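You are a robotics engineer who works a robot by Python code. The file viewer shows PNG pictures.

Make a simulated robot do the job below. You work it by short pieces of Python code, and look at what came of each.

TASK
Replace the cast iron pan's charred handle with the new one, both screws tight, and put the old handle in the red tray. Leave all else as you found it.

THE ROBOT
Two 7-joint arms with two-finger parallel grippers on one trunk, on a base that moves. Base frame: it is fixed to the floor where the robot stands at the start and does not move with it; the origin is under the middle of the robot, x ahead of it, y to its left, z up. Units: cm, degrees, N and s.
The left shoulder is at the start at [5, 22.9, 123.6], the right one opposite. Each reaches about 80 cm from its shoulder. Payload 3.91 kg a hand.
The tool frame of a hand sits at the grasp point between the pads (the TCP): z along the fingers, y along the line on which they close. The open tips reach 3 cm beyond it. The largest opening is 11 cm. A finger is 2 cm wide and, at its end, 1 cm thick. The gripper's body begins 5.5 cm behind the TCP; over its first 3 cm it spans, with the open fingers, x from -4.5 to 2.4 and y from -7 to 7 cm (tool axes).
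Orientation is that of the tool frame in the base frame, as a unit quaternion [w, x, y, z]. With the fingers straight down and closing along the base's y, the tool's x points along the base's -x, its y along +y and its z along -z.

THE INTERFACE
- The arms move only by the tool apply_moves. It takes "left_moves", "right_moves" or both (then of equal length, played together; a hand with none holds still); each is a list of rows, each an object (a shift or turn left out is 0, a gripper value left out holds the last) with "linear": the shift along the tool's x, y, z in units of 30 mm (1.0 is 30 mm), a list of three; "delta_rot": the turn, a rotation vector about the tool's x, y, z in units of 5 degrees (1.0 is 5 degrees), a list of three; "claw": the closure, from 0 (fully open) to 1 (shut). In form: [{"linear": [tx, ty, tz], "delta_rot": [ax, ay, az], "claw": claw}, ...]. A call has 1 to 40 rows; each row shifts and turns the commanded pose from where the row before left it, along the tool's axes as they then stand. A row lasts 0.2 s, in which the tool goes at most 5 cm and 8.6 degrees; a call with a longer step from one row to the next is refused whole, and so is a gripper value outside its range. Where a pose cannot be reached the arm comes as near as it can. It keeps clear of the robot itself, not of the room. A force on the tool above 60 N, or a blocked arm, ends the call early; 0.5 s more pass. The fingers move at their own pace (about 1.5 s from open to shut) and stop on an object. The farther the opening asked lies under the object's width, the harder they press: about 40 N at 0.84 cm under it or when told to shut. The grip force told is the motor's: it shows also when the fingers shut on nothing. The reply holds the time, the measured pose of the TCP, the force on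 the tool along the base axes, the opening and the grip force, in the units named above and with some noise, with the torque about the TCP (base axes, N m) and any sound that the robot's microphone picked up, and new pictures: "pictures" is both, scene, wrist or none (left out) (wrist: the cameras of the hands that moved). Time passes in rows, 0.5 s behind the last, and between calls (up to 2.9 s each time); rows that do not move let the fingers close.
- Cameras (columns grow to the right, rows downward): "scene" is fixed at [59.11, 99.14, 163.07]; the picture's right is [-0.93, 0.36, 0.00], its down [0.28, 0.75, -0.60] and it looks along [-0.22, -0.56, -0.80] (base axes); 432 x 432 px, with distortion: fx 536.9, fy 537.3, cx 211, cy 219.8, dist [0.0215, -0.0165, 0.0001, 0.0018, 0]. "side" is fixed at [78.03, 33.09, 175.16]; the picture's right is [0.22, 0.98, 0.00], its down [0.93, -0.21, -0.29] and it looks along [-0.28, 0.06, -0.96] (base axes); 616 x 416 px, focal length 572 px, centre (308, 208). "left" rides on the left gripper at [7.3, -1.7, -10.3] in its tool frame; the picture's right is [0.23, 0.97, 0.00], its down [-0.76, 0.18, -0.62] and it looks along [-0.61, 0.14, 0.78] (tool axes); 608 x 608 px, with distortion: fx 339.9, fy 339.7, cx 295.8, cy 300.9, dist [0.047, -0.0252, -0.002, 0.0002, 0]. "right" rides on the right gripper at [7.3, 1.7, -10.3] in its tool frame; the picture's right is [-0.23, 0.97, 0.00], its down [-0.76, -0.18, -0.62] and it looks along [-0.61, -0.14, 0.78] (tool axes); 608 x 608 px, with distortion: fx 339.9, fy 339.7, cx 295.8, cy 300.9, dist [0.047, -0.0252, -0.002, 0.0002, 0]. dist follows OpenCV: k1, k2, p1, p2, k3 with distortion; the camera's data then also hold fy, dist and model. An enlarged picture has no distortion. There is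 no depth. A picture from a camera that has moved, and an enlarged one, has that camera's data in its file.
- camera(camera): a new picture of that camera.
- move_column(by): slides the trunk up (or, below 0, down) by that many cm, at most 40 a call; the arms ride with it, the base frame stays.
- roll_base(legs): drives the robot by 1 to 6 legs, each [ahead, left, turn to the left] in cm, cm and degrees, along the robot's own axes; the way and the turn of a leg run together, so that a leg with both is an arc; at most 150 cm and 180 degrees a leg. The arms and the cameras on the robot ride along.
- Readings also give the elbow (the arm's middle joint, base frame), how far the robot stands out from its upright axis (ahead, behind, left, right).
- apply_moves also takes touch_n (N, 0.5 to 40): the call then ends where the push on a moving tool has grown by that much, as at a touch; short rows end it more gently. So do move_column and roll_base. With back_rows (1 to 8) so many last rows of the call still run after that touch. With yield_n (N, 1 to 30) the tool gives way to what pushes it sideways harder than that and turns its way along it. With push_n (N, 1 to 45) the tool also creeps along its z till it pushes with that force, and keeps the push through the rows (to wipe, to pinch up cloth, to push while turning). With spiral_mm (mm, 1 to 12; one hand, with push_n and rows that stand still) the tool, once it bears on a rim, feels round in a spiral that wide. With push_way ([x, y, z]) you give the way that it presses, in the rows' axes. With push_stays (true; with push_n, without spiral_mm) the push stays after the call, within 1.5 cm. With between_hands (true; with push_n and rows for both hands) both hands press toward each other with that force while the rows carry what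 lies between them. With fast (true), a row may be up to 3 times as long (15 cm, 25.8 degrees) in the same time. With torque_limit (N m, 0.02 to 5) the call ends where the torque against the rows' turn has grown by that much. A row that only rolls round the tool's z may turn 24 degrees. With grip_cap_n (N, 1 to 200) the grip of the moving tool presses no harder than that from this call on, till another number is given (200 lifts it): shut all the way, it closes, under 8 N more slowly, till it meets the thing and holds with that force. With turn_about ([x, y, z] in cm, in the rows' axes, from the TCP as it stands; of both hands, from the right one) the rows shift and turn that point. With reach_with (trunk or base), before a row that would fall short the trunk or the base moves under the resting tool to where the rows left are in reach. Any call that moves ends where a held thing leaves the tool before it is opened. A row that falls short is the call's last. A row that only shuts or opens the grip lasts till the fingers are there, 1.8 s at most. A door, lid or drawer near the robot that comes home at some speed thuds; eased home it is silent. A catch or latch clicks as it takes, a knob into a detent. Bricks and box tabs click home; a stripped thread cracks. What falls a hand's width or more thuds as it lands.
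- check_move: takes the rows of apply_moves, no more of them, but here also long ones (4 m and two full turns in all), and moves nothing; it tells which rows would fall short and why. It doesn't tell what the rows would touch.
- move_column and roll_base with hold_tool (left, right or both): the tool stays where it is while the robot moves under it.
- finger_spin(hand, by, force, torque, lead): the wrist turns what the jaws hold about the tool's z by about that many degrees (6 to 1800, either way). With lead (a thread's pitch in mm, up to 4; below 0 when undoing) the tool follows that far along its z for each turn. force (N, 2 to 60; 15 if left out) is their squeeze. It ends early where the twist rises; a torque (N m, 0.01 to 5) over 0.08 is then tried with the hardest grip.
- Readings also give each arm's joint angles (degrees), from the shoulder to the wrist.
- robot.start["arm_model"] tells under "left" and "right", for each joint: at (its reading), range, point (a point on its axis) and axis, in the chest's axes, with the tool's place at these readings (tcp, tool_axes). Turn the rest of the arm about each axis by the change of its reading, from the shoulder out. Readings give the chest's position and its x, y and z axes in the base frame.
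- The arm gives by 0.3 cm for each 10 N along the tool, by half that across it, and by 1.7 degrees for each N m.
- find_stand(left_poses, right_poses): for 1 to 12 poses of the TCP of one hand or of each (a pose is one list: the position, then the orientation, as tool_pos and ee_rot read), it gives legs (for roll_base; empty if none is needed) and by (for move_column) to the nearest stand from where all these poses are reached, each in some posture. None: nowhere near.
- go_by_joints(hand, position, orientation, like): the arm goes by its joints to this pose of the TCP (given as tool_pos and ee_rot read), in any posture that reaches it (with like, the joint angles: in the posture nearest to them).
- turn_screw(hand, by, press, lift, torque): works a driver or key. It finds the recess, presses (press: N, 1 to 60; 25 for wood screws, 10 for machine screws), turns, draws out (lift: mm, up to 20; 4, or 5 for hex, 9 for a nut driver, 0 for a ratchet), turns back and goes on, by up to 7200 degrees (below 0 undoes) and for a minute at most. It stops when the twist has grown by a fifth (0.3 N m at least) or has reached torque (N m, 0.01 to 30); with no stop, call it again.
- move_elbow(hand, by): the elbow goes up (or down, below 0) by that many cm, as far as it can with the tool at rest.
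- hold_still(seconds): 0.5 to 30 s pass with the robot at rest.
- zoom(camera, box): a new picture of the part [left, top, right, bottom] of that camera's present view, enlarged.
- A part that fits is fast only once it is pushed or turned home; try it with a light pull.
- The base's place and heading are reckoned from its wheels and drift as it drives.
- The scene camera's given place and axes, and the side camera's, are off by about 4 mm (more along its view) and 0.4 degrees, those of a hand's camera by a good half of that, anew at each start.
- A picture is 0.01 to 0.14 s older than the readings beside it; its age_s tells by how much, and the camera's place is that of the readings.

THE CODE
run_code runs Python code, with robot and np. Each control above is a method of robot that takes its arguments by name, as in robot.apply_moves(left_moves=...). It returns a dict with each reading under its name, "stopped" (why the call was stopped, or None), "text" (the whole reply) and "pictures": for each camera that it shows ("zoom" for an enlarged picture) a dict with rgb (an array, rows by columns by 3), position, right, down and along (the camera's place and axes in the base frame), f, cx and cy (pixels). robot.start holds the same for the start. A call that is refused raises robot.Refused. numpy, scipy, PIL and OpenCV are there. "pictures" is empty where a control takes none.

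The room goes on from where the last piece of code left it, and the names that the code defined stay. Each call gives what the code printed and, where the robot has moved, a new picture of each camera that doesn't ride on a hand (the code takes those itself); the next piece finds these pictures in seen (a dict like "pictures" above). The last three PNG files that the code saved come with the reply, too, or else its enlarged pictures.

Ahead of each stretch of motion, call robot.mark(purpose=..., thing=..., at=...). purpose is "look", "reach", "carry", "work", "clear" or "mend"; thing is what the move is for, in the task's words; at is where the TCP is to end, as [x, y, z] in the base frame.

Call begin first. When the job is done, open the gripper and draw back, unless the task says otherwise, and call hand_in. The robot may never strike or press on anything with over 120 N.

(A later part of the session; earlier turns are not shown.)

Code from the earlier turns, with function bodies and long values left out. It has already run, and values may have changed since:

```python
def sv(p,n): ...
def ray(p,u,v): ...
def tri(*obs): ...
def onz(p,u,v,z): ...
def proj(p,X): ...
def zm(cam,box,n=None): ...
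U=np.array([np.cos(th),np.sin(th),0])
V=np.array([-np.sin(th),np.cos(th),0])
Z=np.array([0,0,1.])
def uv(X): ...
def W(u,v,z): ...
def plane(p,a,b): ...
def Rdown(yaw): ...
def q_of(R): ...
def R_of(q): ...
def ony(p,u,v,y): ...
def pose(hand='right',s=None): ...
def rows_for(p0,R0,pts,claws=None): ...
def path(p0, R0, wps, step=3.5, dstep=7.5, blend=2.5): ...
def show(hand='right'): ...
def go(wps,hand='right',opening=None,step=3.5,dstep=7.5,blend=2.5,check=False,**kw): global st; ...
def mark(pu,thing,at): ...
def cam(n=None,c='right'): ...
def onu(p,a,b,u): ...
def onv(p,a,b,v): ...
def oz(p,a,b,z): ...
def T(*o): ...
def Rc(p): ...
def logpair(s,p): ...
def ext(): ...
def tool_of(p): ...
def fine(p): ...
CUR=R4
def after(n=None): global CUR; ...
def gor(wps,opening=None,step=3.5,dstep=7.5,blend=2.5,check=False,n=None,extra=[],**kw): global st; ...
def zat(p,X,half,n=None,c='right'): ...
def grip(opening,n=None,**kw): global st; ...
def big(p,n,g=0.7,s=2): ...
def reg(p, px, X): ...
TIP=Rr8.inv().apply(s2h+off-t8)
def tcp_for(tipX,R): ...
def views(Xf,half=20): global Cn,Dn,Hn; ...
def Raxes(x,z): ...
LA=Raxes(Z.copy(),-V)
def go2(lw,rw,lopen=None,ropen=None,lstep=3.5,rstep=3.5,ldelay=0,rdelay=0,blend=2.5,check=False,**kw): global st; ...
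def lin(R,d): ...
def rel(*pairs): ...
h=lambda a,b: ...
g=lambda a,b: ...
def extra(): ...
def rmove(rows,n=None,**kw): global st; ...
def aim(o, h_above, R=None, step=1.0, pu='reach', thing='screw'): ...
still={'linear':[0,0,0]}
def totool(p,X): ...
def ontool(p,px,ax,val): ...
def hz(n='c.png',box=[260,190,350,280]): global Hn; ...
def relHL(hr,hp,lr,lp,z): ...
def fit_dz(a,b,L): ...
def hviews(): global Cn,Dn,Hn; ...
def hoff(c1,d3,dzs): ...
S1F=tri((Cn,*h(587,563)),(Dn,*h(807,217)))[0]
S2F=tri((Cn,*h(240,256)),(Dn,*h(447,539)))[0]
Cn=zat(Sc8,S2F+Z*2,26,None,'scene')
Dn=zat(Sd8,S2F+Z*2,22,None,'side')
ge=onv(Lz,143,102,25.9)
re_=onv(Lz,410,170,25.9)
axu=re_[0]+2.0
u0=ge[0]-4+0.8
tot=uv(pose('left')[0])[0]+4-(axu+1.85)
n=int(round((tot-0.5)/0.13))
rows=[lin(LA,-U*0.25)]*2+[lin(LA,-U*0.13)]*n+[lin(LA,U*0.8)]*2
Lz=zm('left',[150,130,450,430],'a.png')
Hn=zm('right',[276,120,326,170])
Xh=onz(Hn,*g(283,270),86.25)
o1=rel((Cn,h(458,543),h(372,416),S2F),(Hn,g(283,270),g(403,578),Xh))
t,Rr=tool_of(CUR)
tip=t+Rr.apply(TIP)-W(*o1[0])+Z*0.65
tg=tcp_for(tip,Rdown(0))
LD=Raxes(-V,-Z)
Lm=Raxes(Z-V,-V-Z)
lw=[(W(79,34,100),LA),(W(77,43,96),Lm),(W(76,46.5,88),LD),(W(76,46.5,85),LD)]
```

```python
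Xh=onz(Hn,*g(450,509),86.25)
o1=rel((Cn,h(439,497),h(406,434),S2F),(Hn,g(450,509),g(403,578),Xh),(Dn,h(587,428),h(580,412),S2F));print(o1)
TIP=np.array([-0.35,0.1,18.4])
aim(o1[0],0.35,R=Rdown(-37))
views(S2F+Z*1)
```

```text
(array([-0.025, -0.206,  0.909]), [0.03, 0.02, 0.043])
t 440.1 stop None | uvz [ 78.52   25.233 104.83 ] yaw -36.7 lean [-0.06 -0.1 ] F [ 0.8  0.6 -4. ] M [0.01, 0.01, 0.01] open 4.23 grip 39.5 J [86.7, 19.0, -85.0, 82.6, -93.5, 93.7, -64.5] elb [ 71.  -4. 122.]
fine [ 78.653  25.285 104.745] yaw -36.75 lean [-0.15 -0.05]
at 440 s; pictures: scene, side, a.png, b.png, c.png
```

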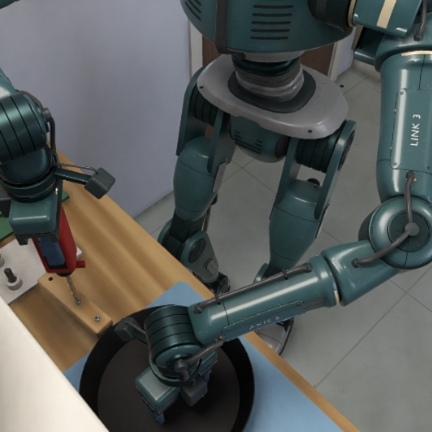

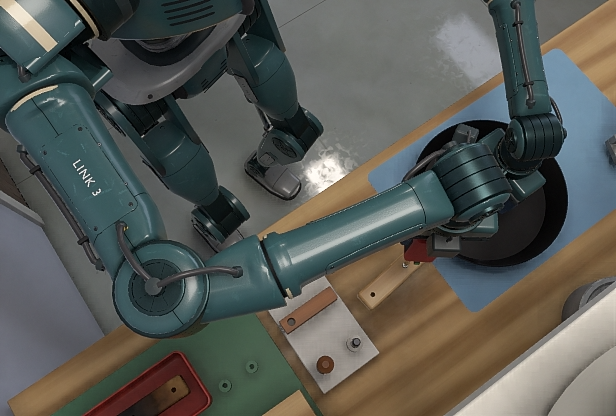

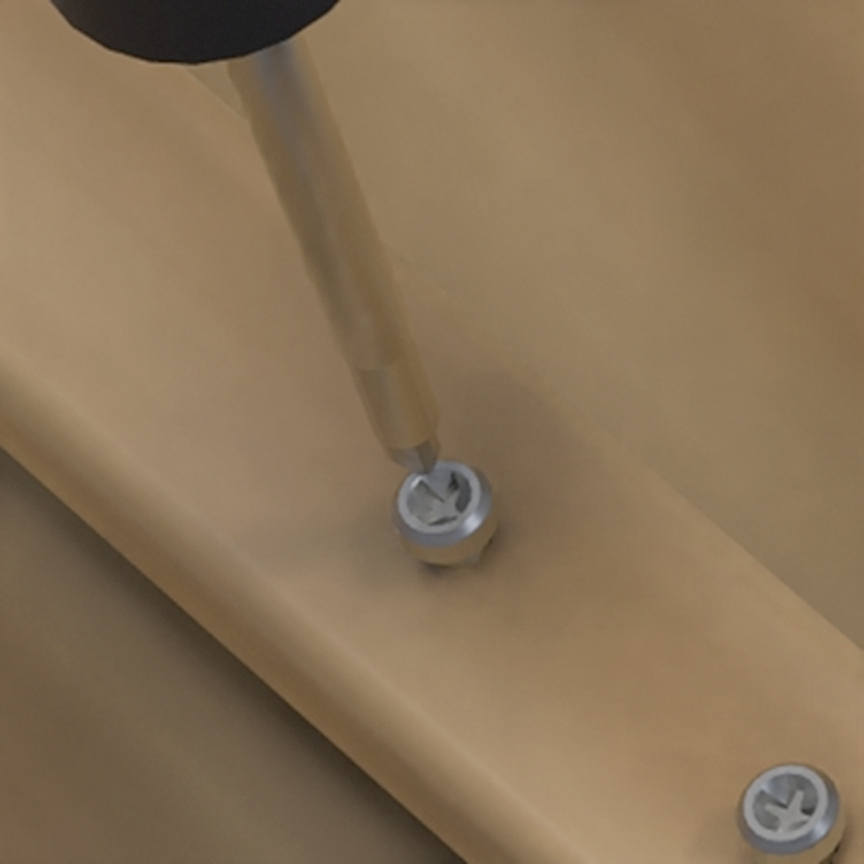

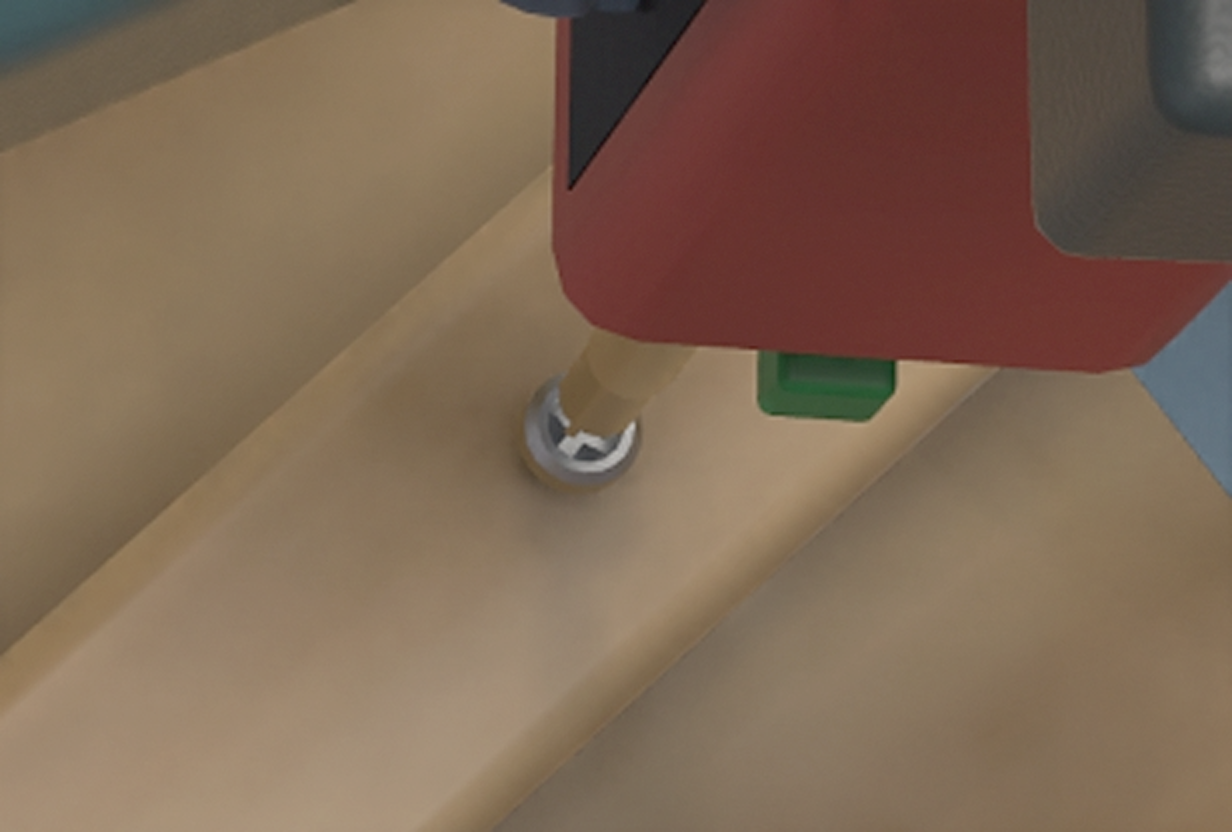

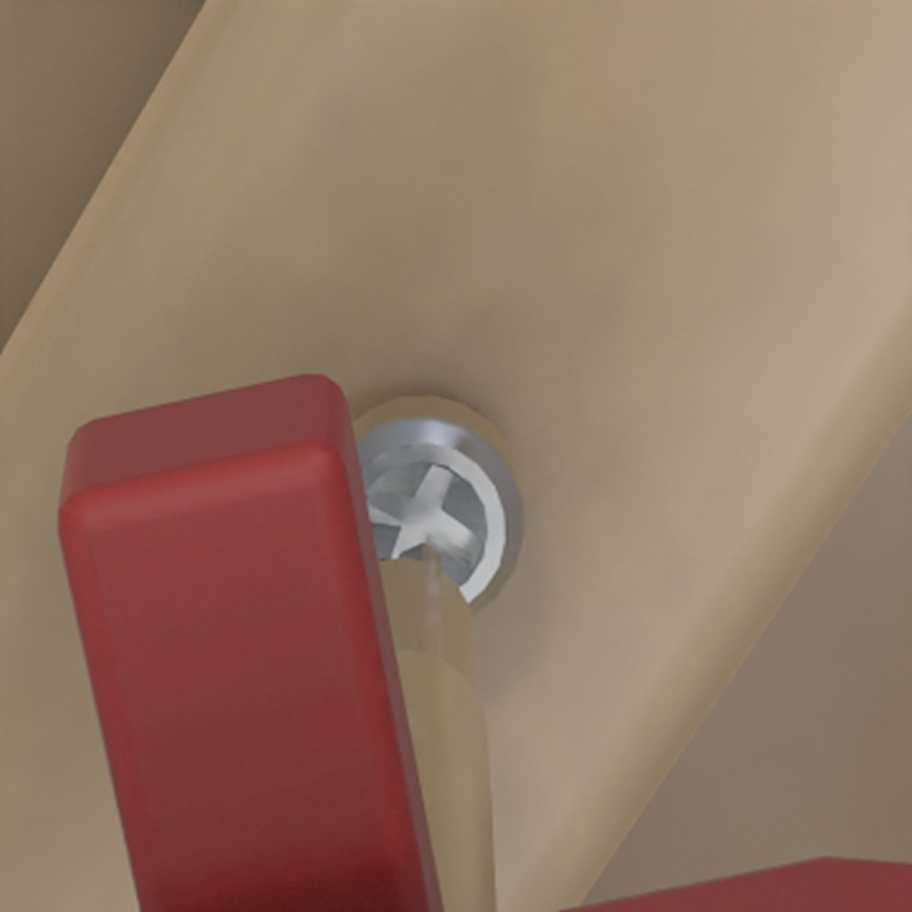

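```python
Xh=onz(Hn,*g(423,531),86.25)
o1=rel((Cn,h(439,497),h(423,474),S2F),(Hn,g(423,531),g(403,578),Xh));print(o1)
t,Rr=tool_of(CUR);d=-W(o1[0][0],o1[0][1],0)*0.85
mark('work','screw',t+d-Z*1.0)
rmove([lin(Rr,d-Z*0.05)]+[lin(Rr,-Z*0.1)]*10,touch_n=3)
show('left');views(S2F+Z*1)
```

```text
(array([ 0.014, -0.154,  0.24 ]), [0.004, 0.004])
['t: 442.7', "right joints allow a turn about the tool's z of: [240.0, -100.0]", "stopped in row 10 (right hand): the force on the tool changed by as much as was asked; the commanded pose now lies on the row's line, as far along as the tool got"]
t 442.7 stop stopped in row 10 (right hand): the force on the tool changed by as much as was asked; the commanded pose now lies on the row's line, as far along as the tool got | uvz [ 78.539  25.441 104.2  ] yaw -36.7 lean [ 0.04 -0.16] F [ 0.3 -0.6 -1.4] M [0.01, -0.08, 0.0] open 4.23 grip 39.5 J [86.2, 18.7, -85.4, 82.3, -94.1, 93.0, -64.5] elb [ 71.  -4. 122.]
fine [ 78.523  25.422 104.107] yaw -36.67 lean [-0.05 -0.28]
t 442.7 stop stopped in row 10 (right hand): the force on the tool changed by as much as was asked; the commanded pose now lies on the row's line, as far along as the tool got | uvz [75.959 46.469 83.44 ] yaw 89.9 lean [0.1  0.06] F [-2.4  0.2 11.4] M [-0.09, 0.08, 0.03] open 7.99 grip 0.0 J [60.4, 24.8, -79.2, 67.0, 66.1, -77.8, 116.8] elb [ 49.  58. 110.]
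at 443 s; pictures: scene, side, a.png, b.png, c.png
```

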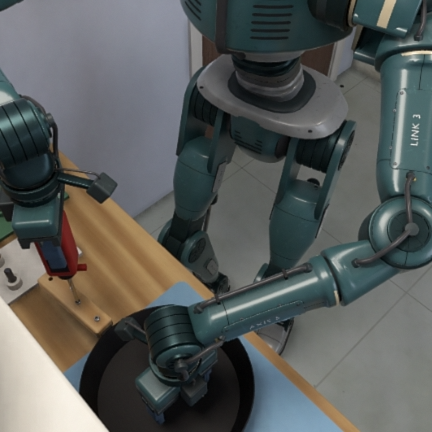

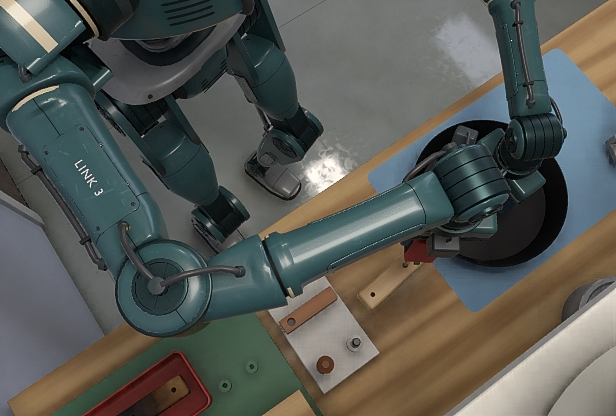

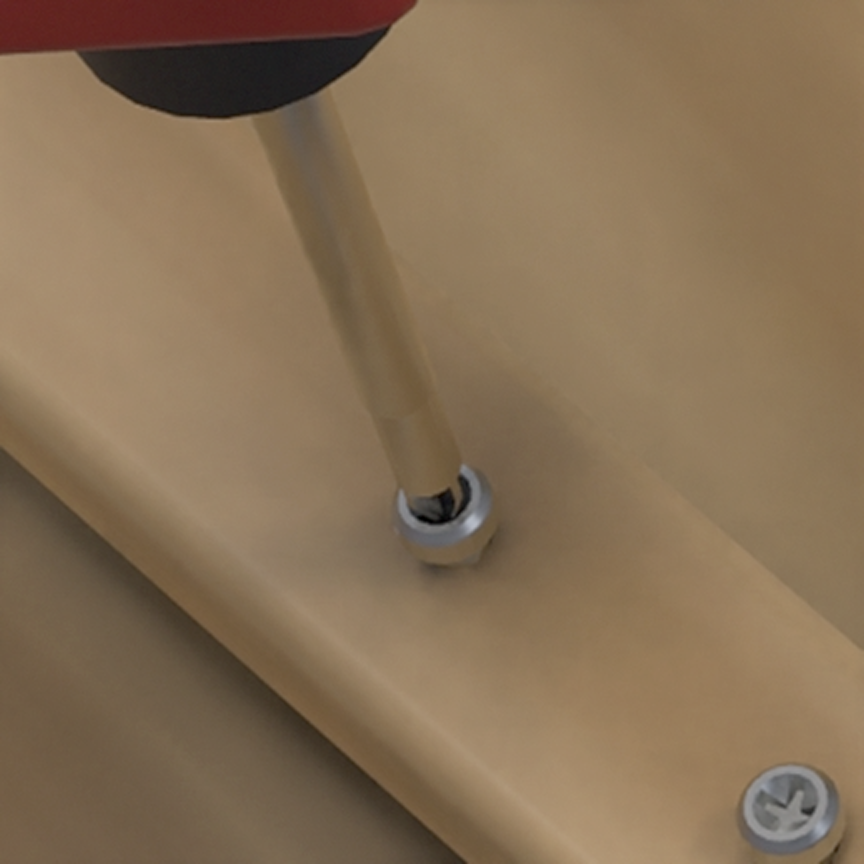

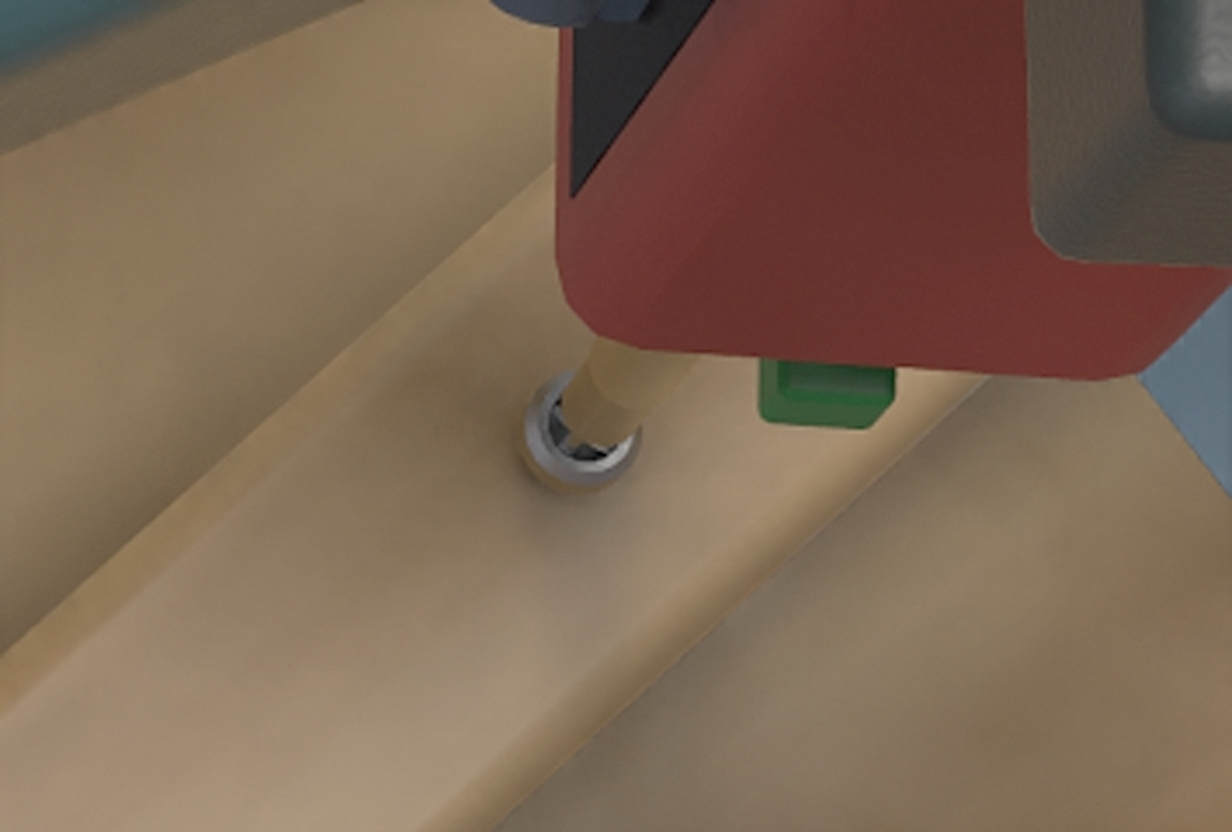

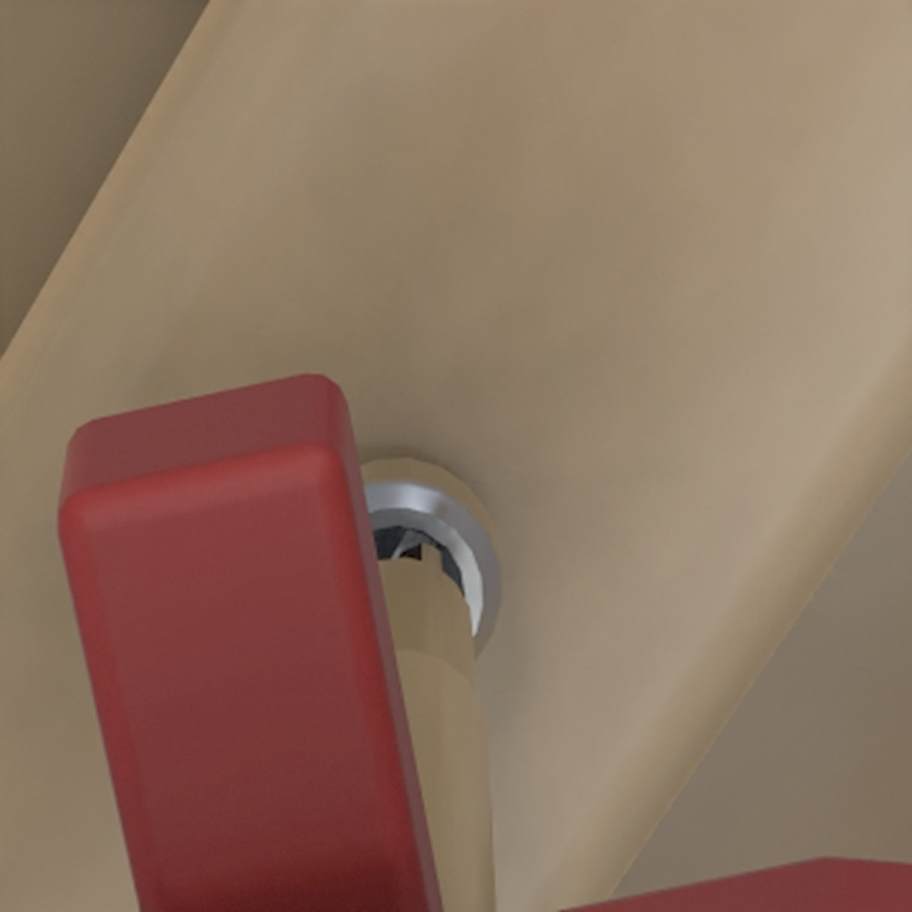

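```python
rmove([still]*20,push_n=13)
show('left');views(S2F+Z*1)
```

```text
['t: 446.9', "right joints allow a turn about the tool's z of: [240.0, -100.0]", 'heard: click']
t 446.9 stop None | uvz [ 78.5    25.425 103.76 ] yaw -35.3 lean [ 0.04 -0.41] F [2.6 0.6 8.2] M [-0.31, 0.0, 0.81] open 4.17 grip 37.7 J [85.9, 18.5, -85.7, 82.0, -94.3, 92.9, -66.0] elb [ 71.  -3. 122.]
fine [ 78.55   25.459 103.738] yaw -35.36 lean [ 0.13 -0.34]
t 446.9 stop None | uvz [75.981 46.471 83.44 ] yaw 89.9 lean [0.1  0.06] F [-2.1  0.1 13.8] M [0.24, -0.44, -0.03] open 7.99 grip 0.0 J [60.4, 24.7, -79.2, 66.8, 66.1, -77.7, 116.6] elb [ 49.  58. 110.]
at 447 s; pictures: scene, side, a.png, b.png, c.png
```

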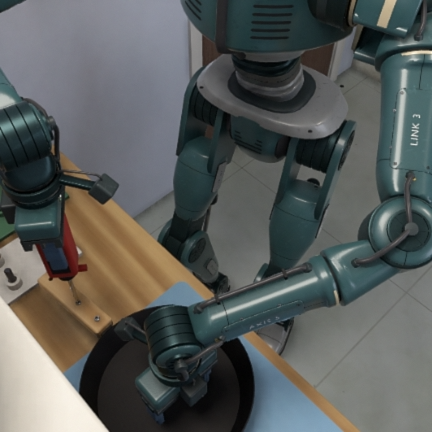

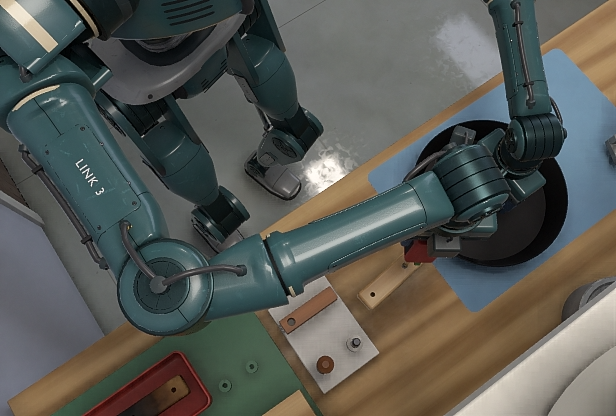

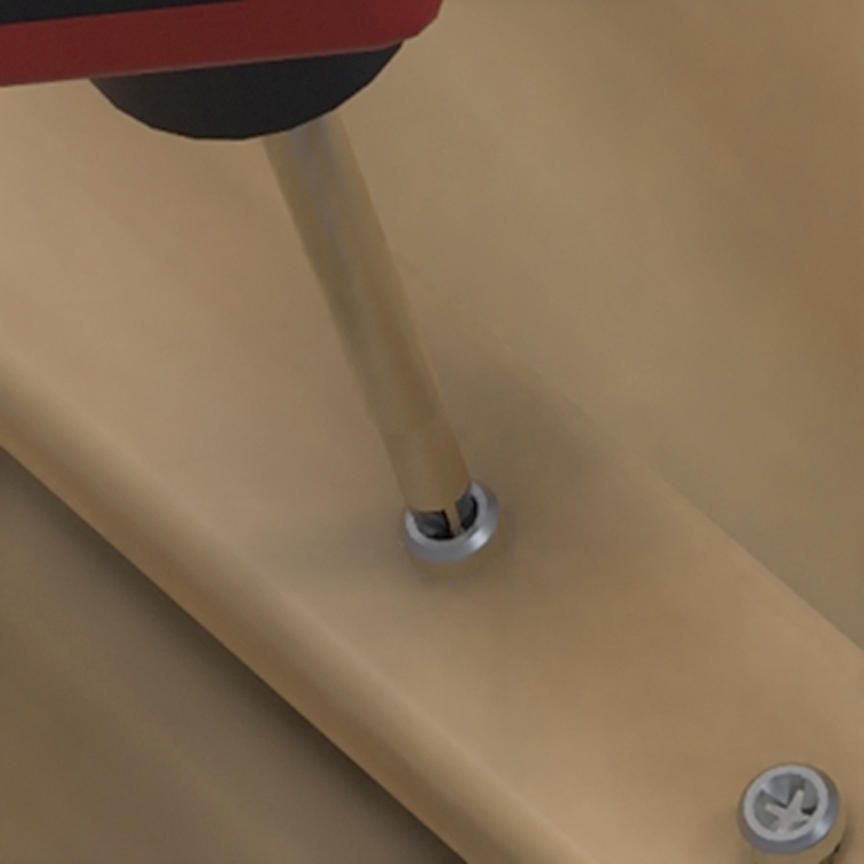

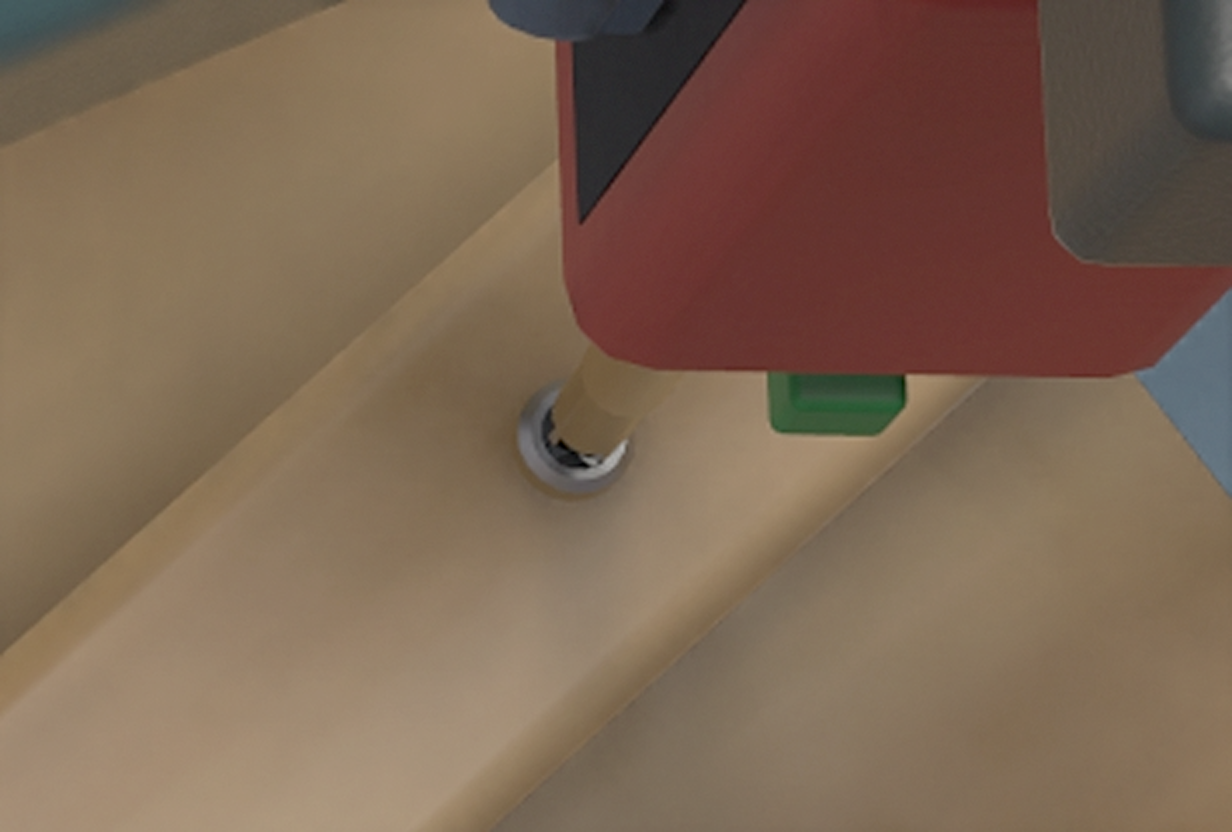

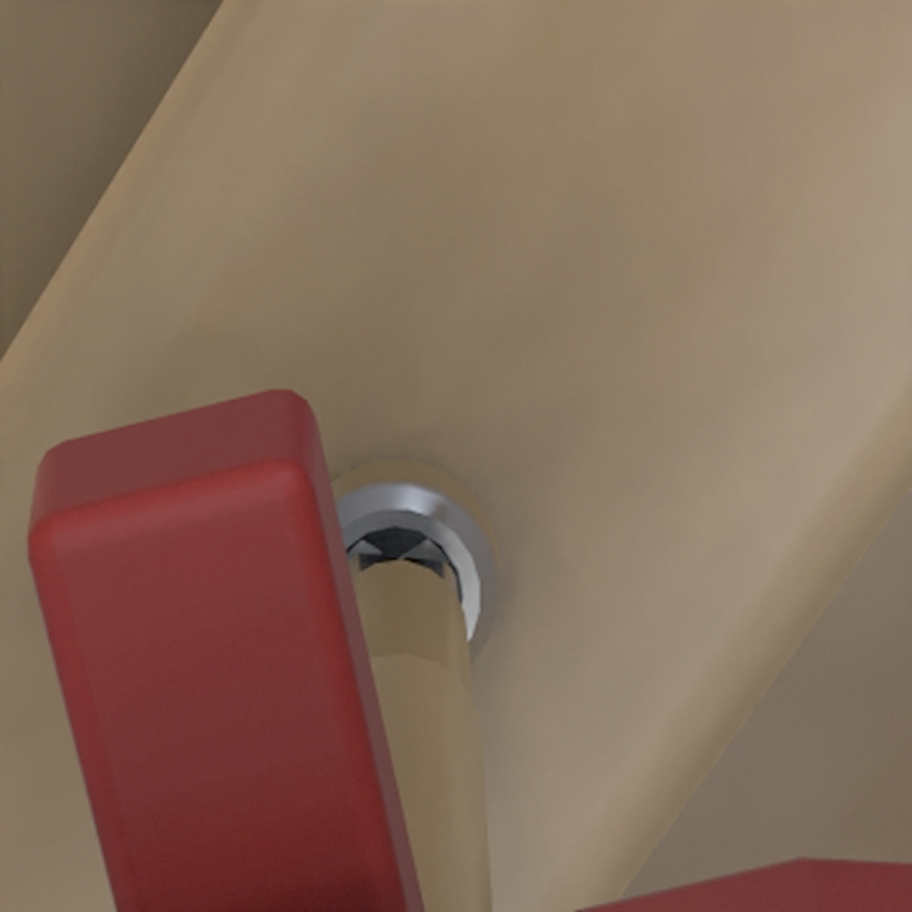

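```python
t,Rr=tool_of(CUR);tip2=t+Rr.apply(TIP)
mark('clear','screw',t+Z*1.4)
r1=lin(Rr,Z*0.2);r1['delta_rot']=[0,0,-0.35]
rmove([lin(Rr,Z*0.2),r1,lin(Rr,Z*0.3),lin(Rr,Z*0.5),lin(Rr,Z*0.8)])
Rq=Rdown(10);tipT=tip2+(S1F-S2F)*[1,1,0]+Z*1.2;tg=tcp_for(tipT,Rq)
mark('reach','screw',tg)
gor([(tg+Z*0.5,Rq),(tg,Rq)],step=1.3,dstep=8.3,blend=0.5)
show('left');views(S1F-V*1.2+Z*0.5,half=22)
```

```text
['t: 448.3', "right joints allow a turn about the tool's z of: [240.0, -100.0]"]
t 448.3 stop None | uvz [ 78.513  25.43  105.25 ] yaw -35.2 lean [-0.26  0.01] F [ 0.8 -0.1 -3.1] M [-0.03, 0.01, -0.03] open 4.17 grip 37.7 J [87.1, 18.7, -84.7, 82.3, -93.0, 94.0, -66.0] elb [ 71.  -4. 122.]
fine [ 78.567  25.461 105.258] yaw -35.26 lean [-0.26  0.04]
t 449.9 stop None | uvz [ 78.238  29.715 104.87 ] yaw 10.2 lean [ 0.22 -0.14] F [ 0.4 -0.9 -3.1] M [-0.02, 0.01, 0.01] open 4.17 grip 37.2 J [87.6, 11.0, -86.0, 75.0, -93.4, 92.9, -111.0] elb [ 71.   1. 123.]
fine [ 78.103  29.72  104.881] yaw 10.23 lean [ 0.13 -0.12]
t 449.9 stop None | uvz [75.99  46.467 83.44 ] yaw 89.9 lean [0.1  0.06] F [-2.   0.4 10.5] M [-0.05, 0.08, -0.02] open 7.99 grip 0.0 J [60.4, 24.8, -79.2, 66.9, 66.1, -77.8, 116.7] elb [ 49.  58. 110.]
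at 450 s; pictures: scene, side, a.png, b.png, c.png
```

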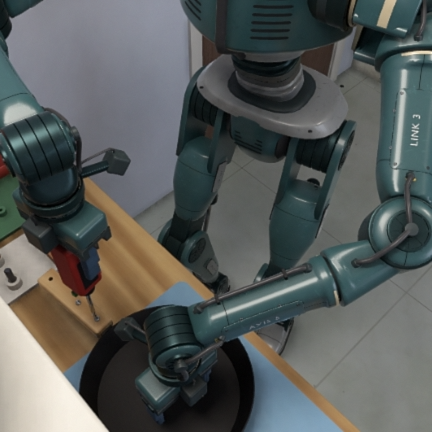

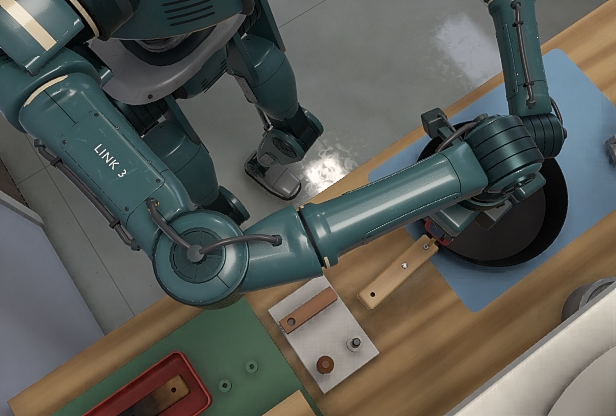

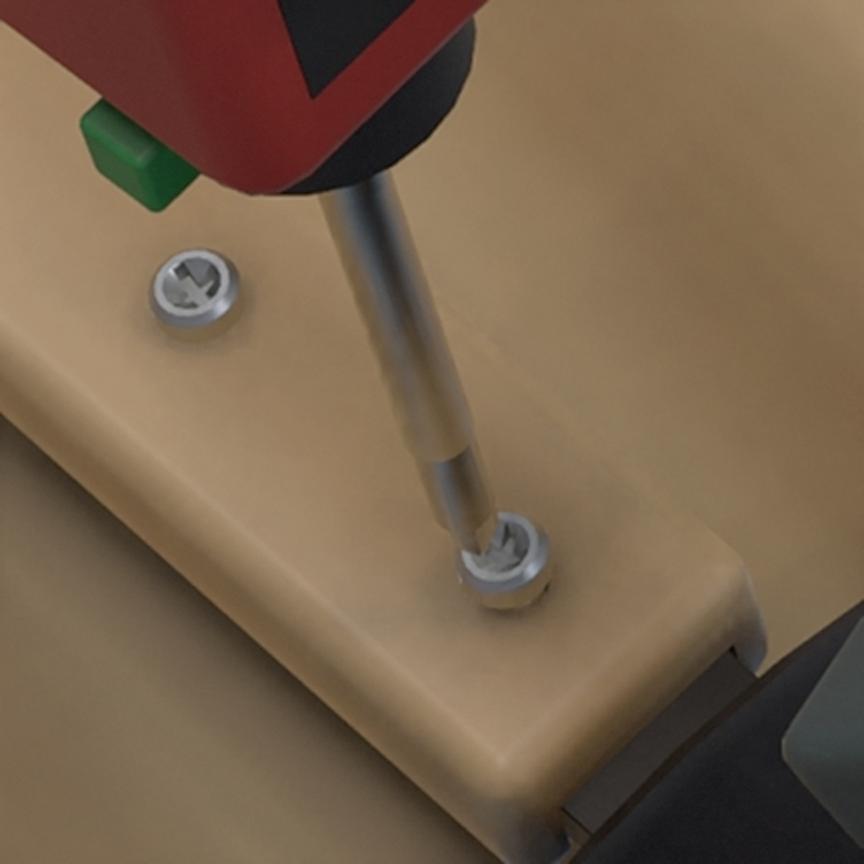

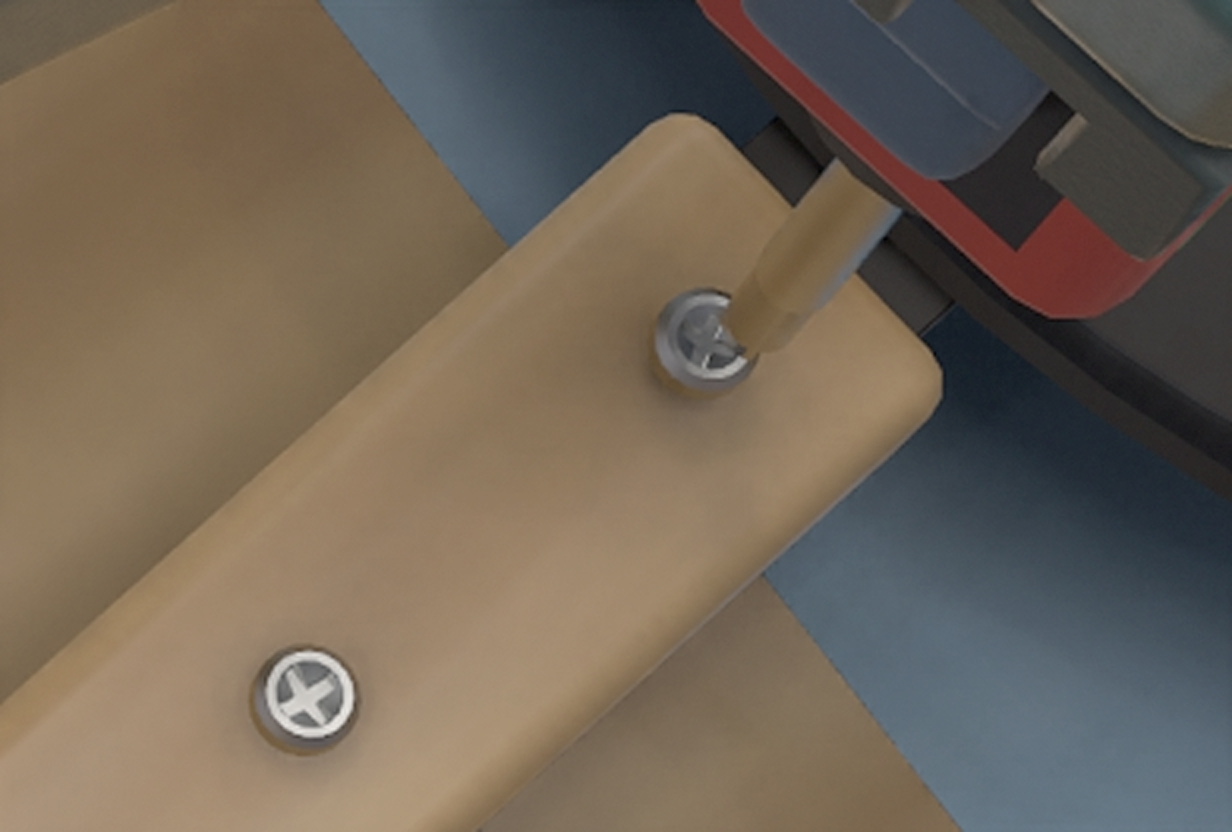

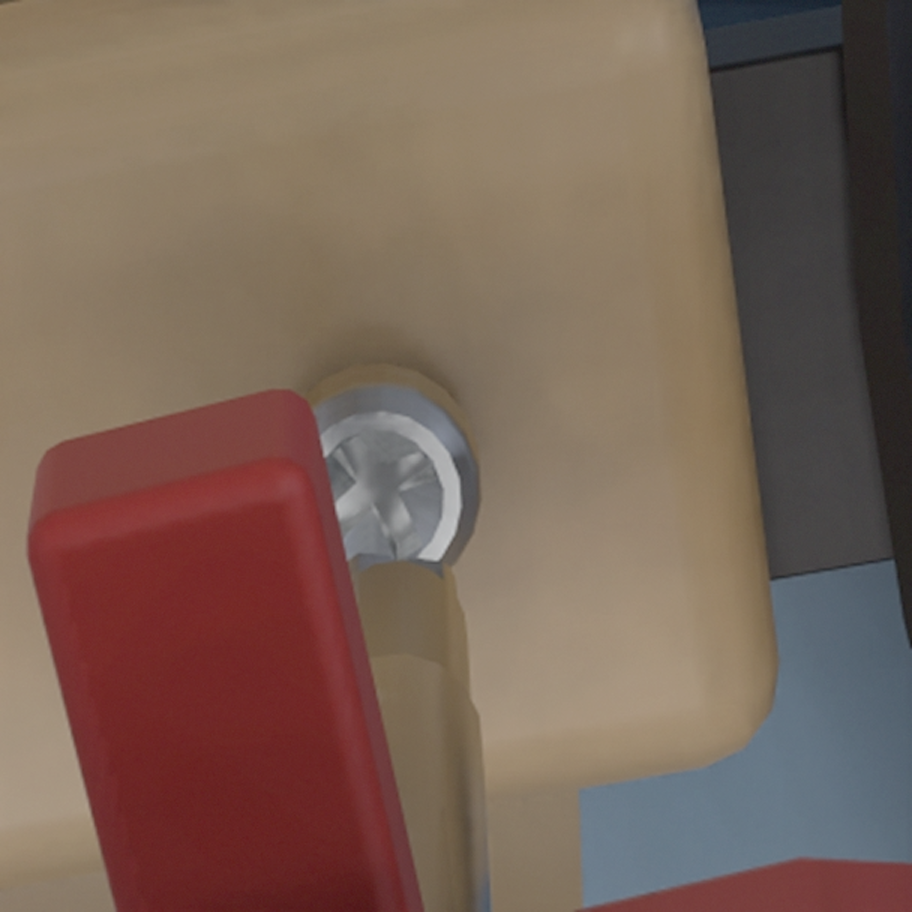

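```python
Xh=onz(Hn,*g(379,498),86.25)
o1=rel((Cn,h(500,547),h(478,554),S1F),(Hn,g(379,498),g(397,582),Xh),(Dn,h(711,337),h(738,342),S1F));print(o1)
print('s2 top now',T((Cn,*h(192,283)),(Dn,*h(309,695))))
aim(o1[0],0.2,R=Rdown(17))
views(S1F-V*1.2+Z*0.5,half=22)
```

```text
(array([0.234, 0.07 , 0.32 ]), [0.023, 0.031, 0.048])
s2 top now (array([79.028, 24.281, 85.413]), [0.146, 0.146])
t 450.5 stop None | uvz [ 77.918  29.349 104.63 ] yaw 16.8 lean [ 0.34 -0.13] F [-0.2  0.1 -3.5] M [-0.02, 0.0, 0.01] open 4.17 grip 38.3 J [87.4, 11.6, -86.2, 76.1, -93.5, 92.6, -117.0] elb [ 71.   0. 122.]
fine [ 77.867  29.398 104.624] yaw 16.74 lean [ 0.31 -0.03]
at 450 s; pictures: scene, side, a.png, b.png, c.png
```

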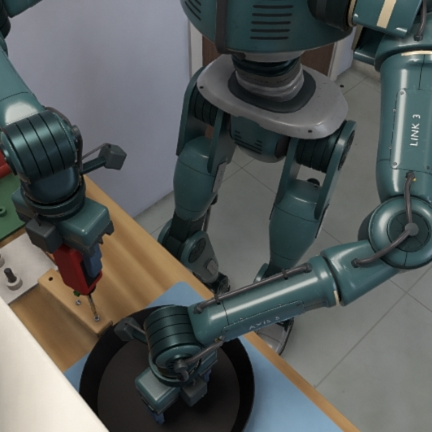

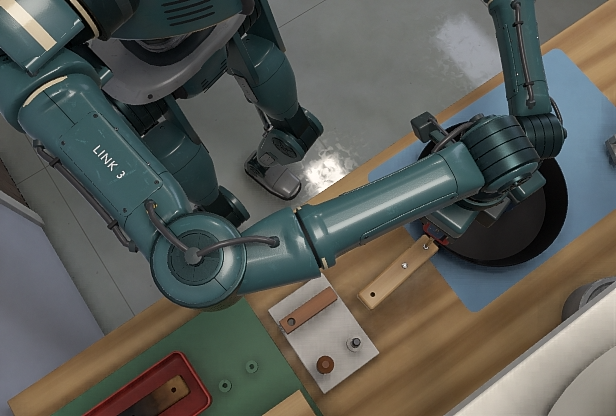

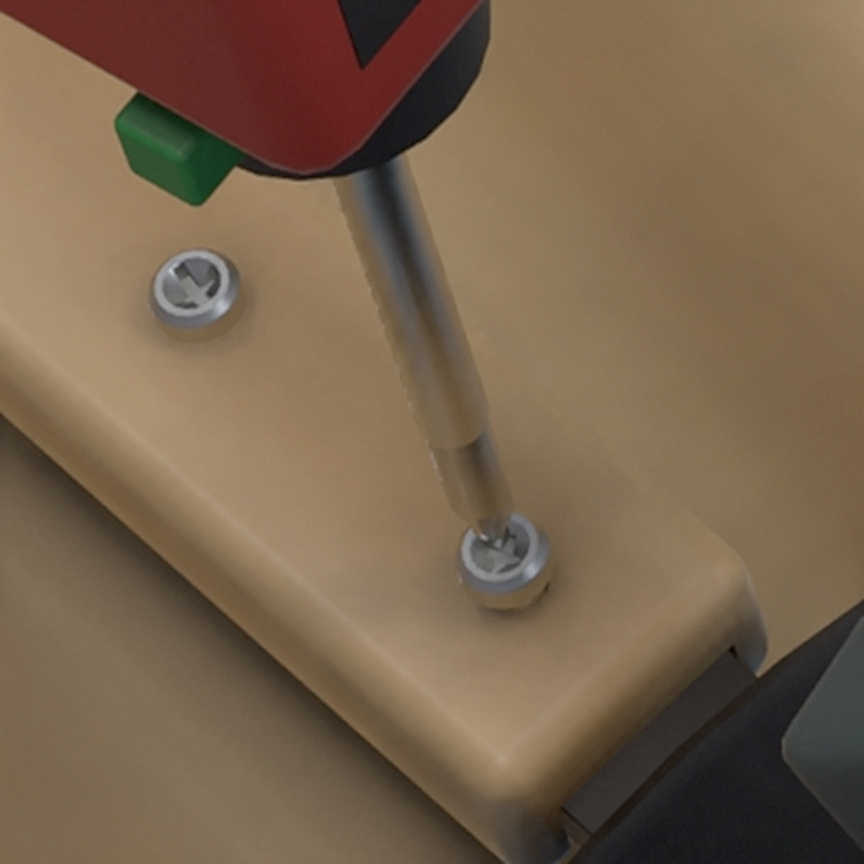

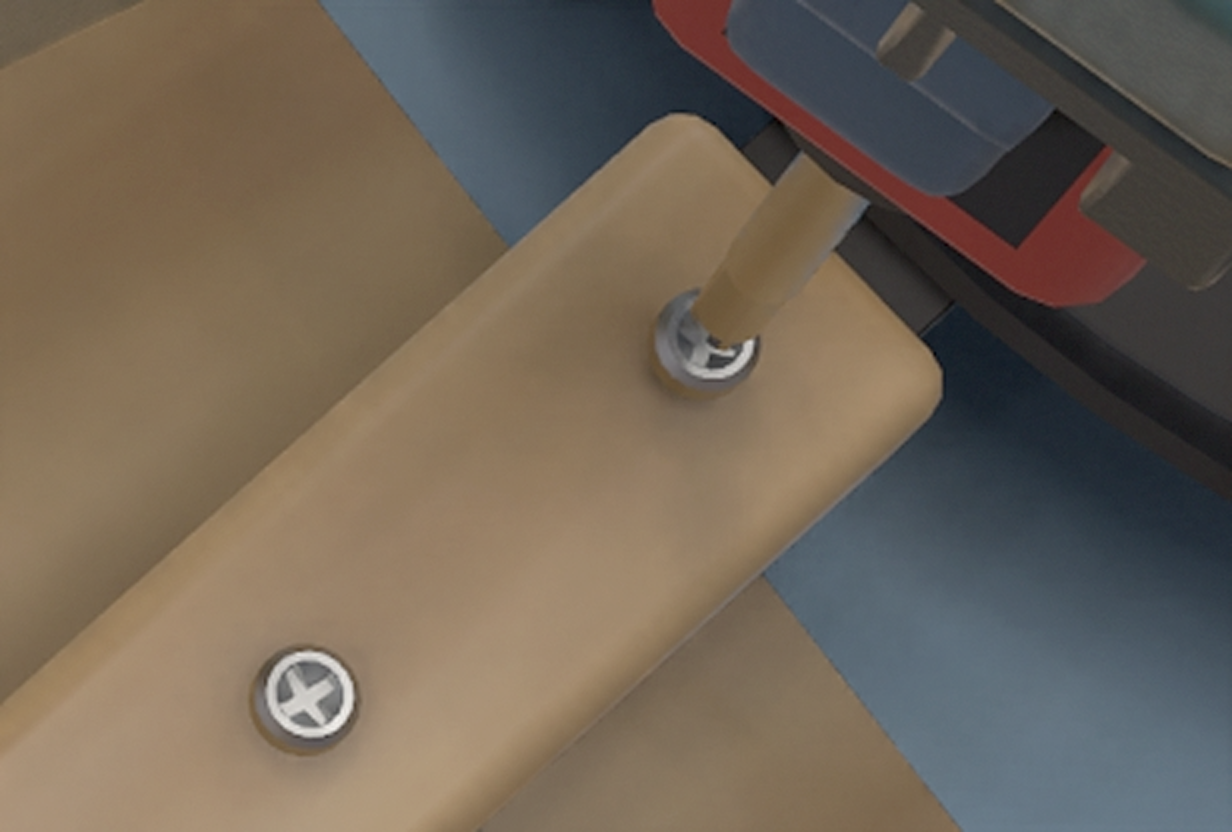

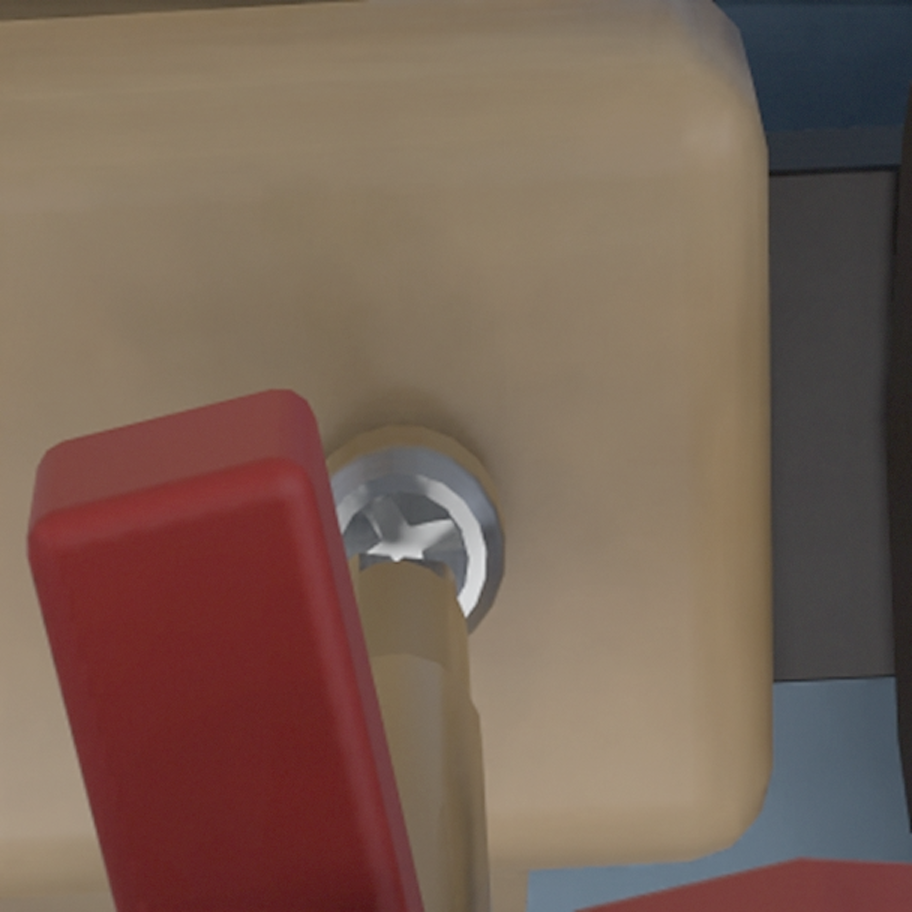

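```python
import inspect
t,Rr=tool_of(CUR)
print(uv(t))
views(S1F-V*1.2+Z*0.5,half=22)
```

```text
[ 77.867  29.398 104.624]
at 450 s; pictures: a.png, b.png, c.png
```

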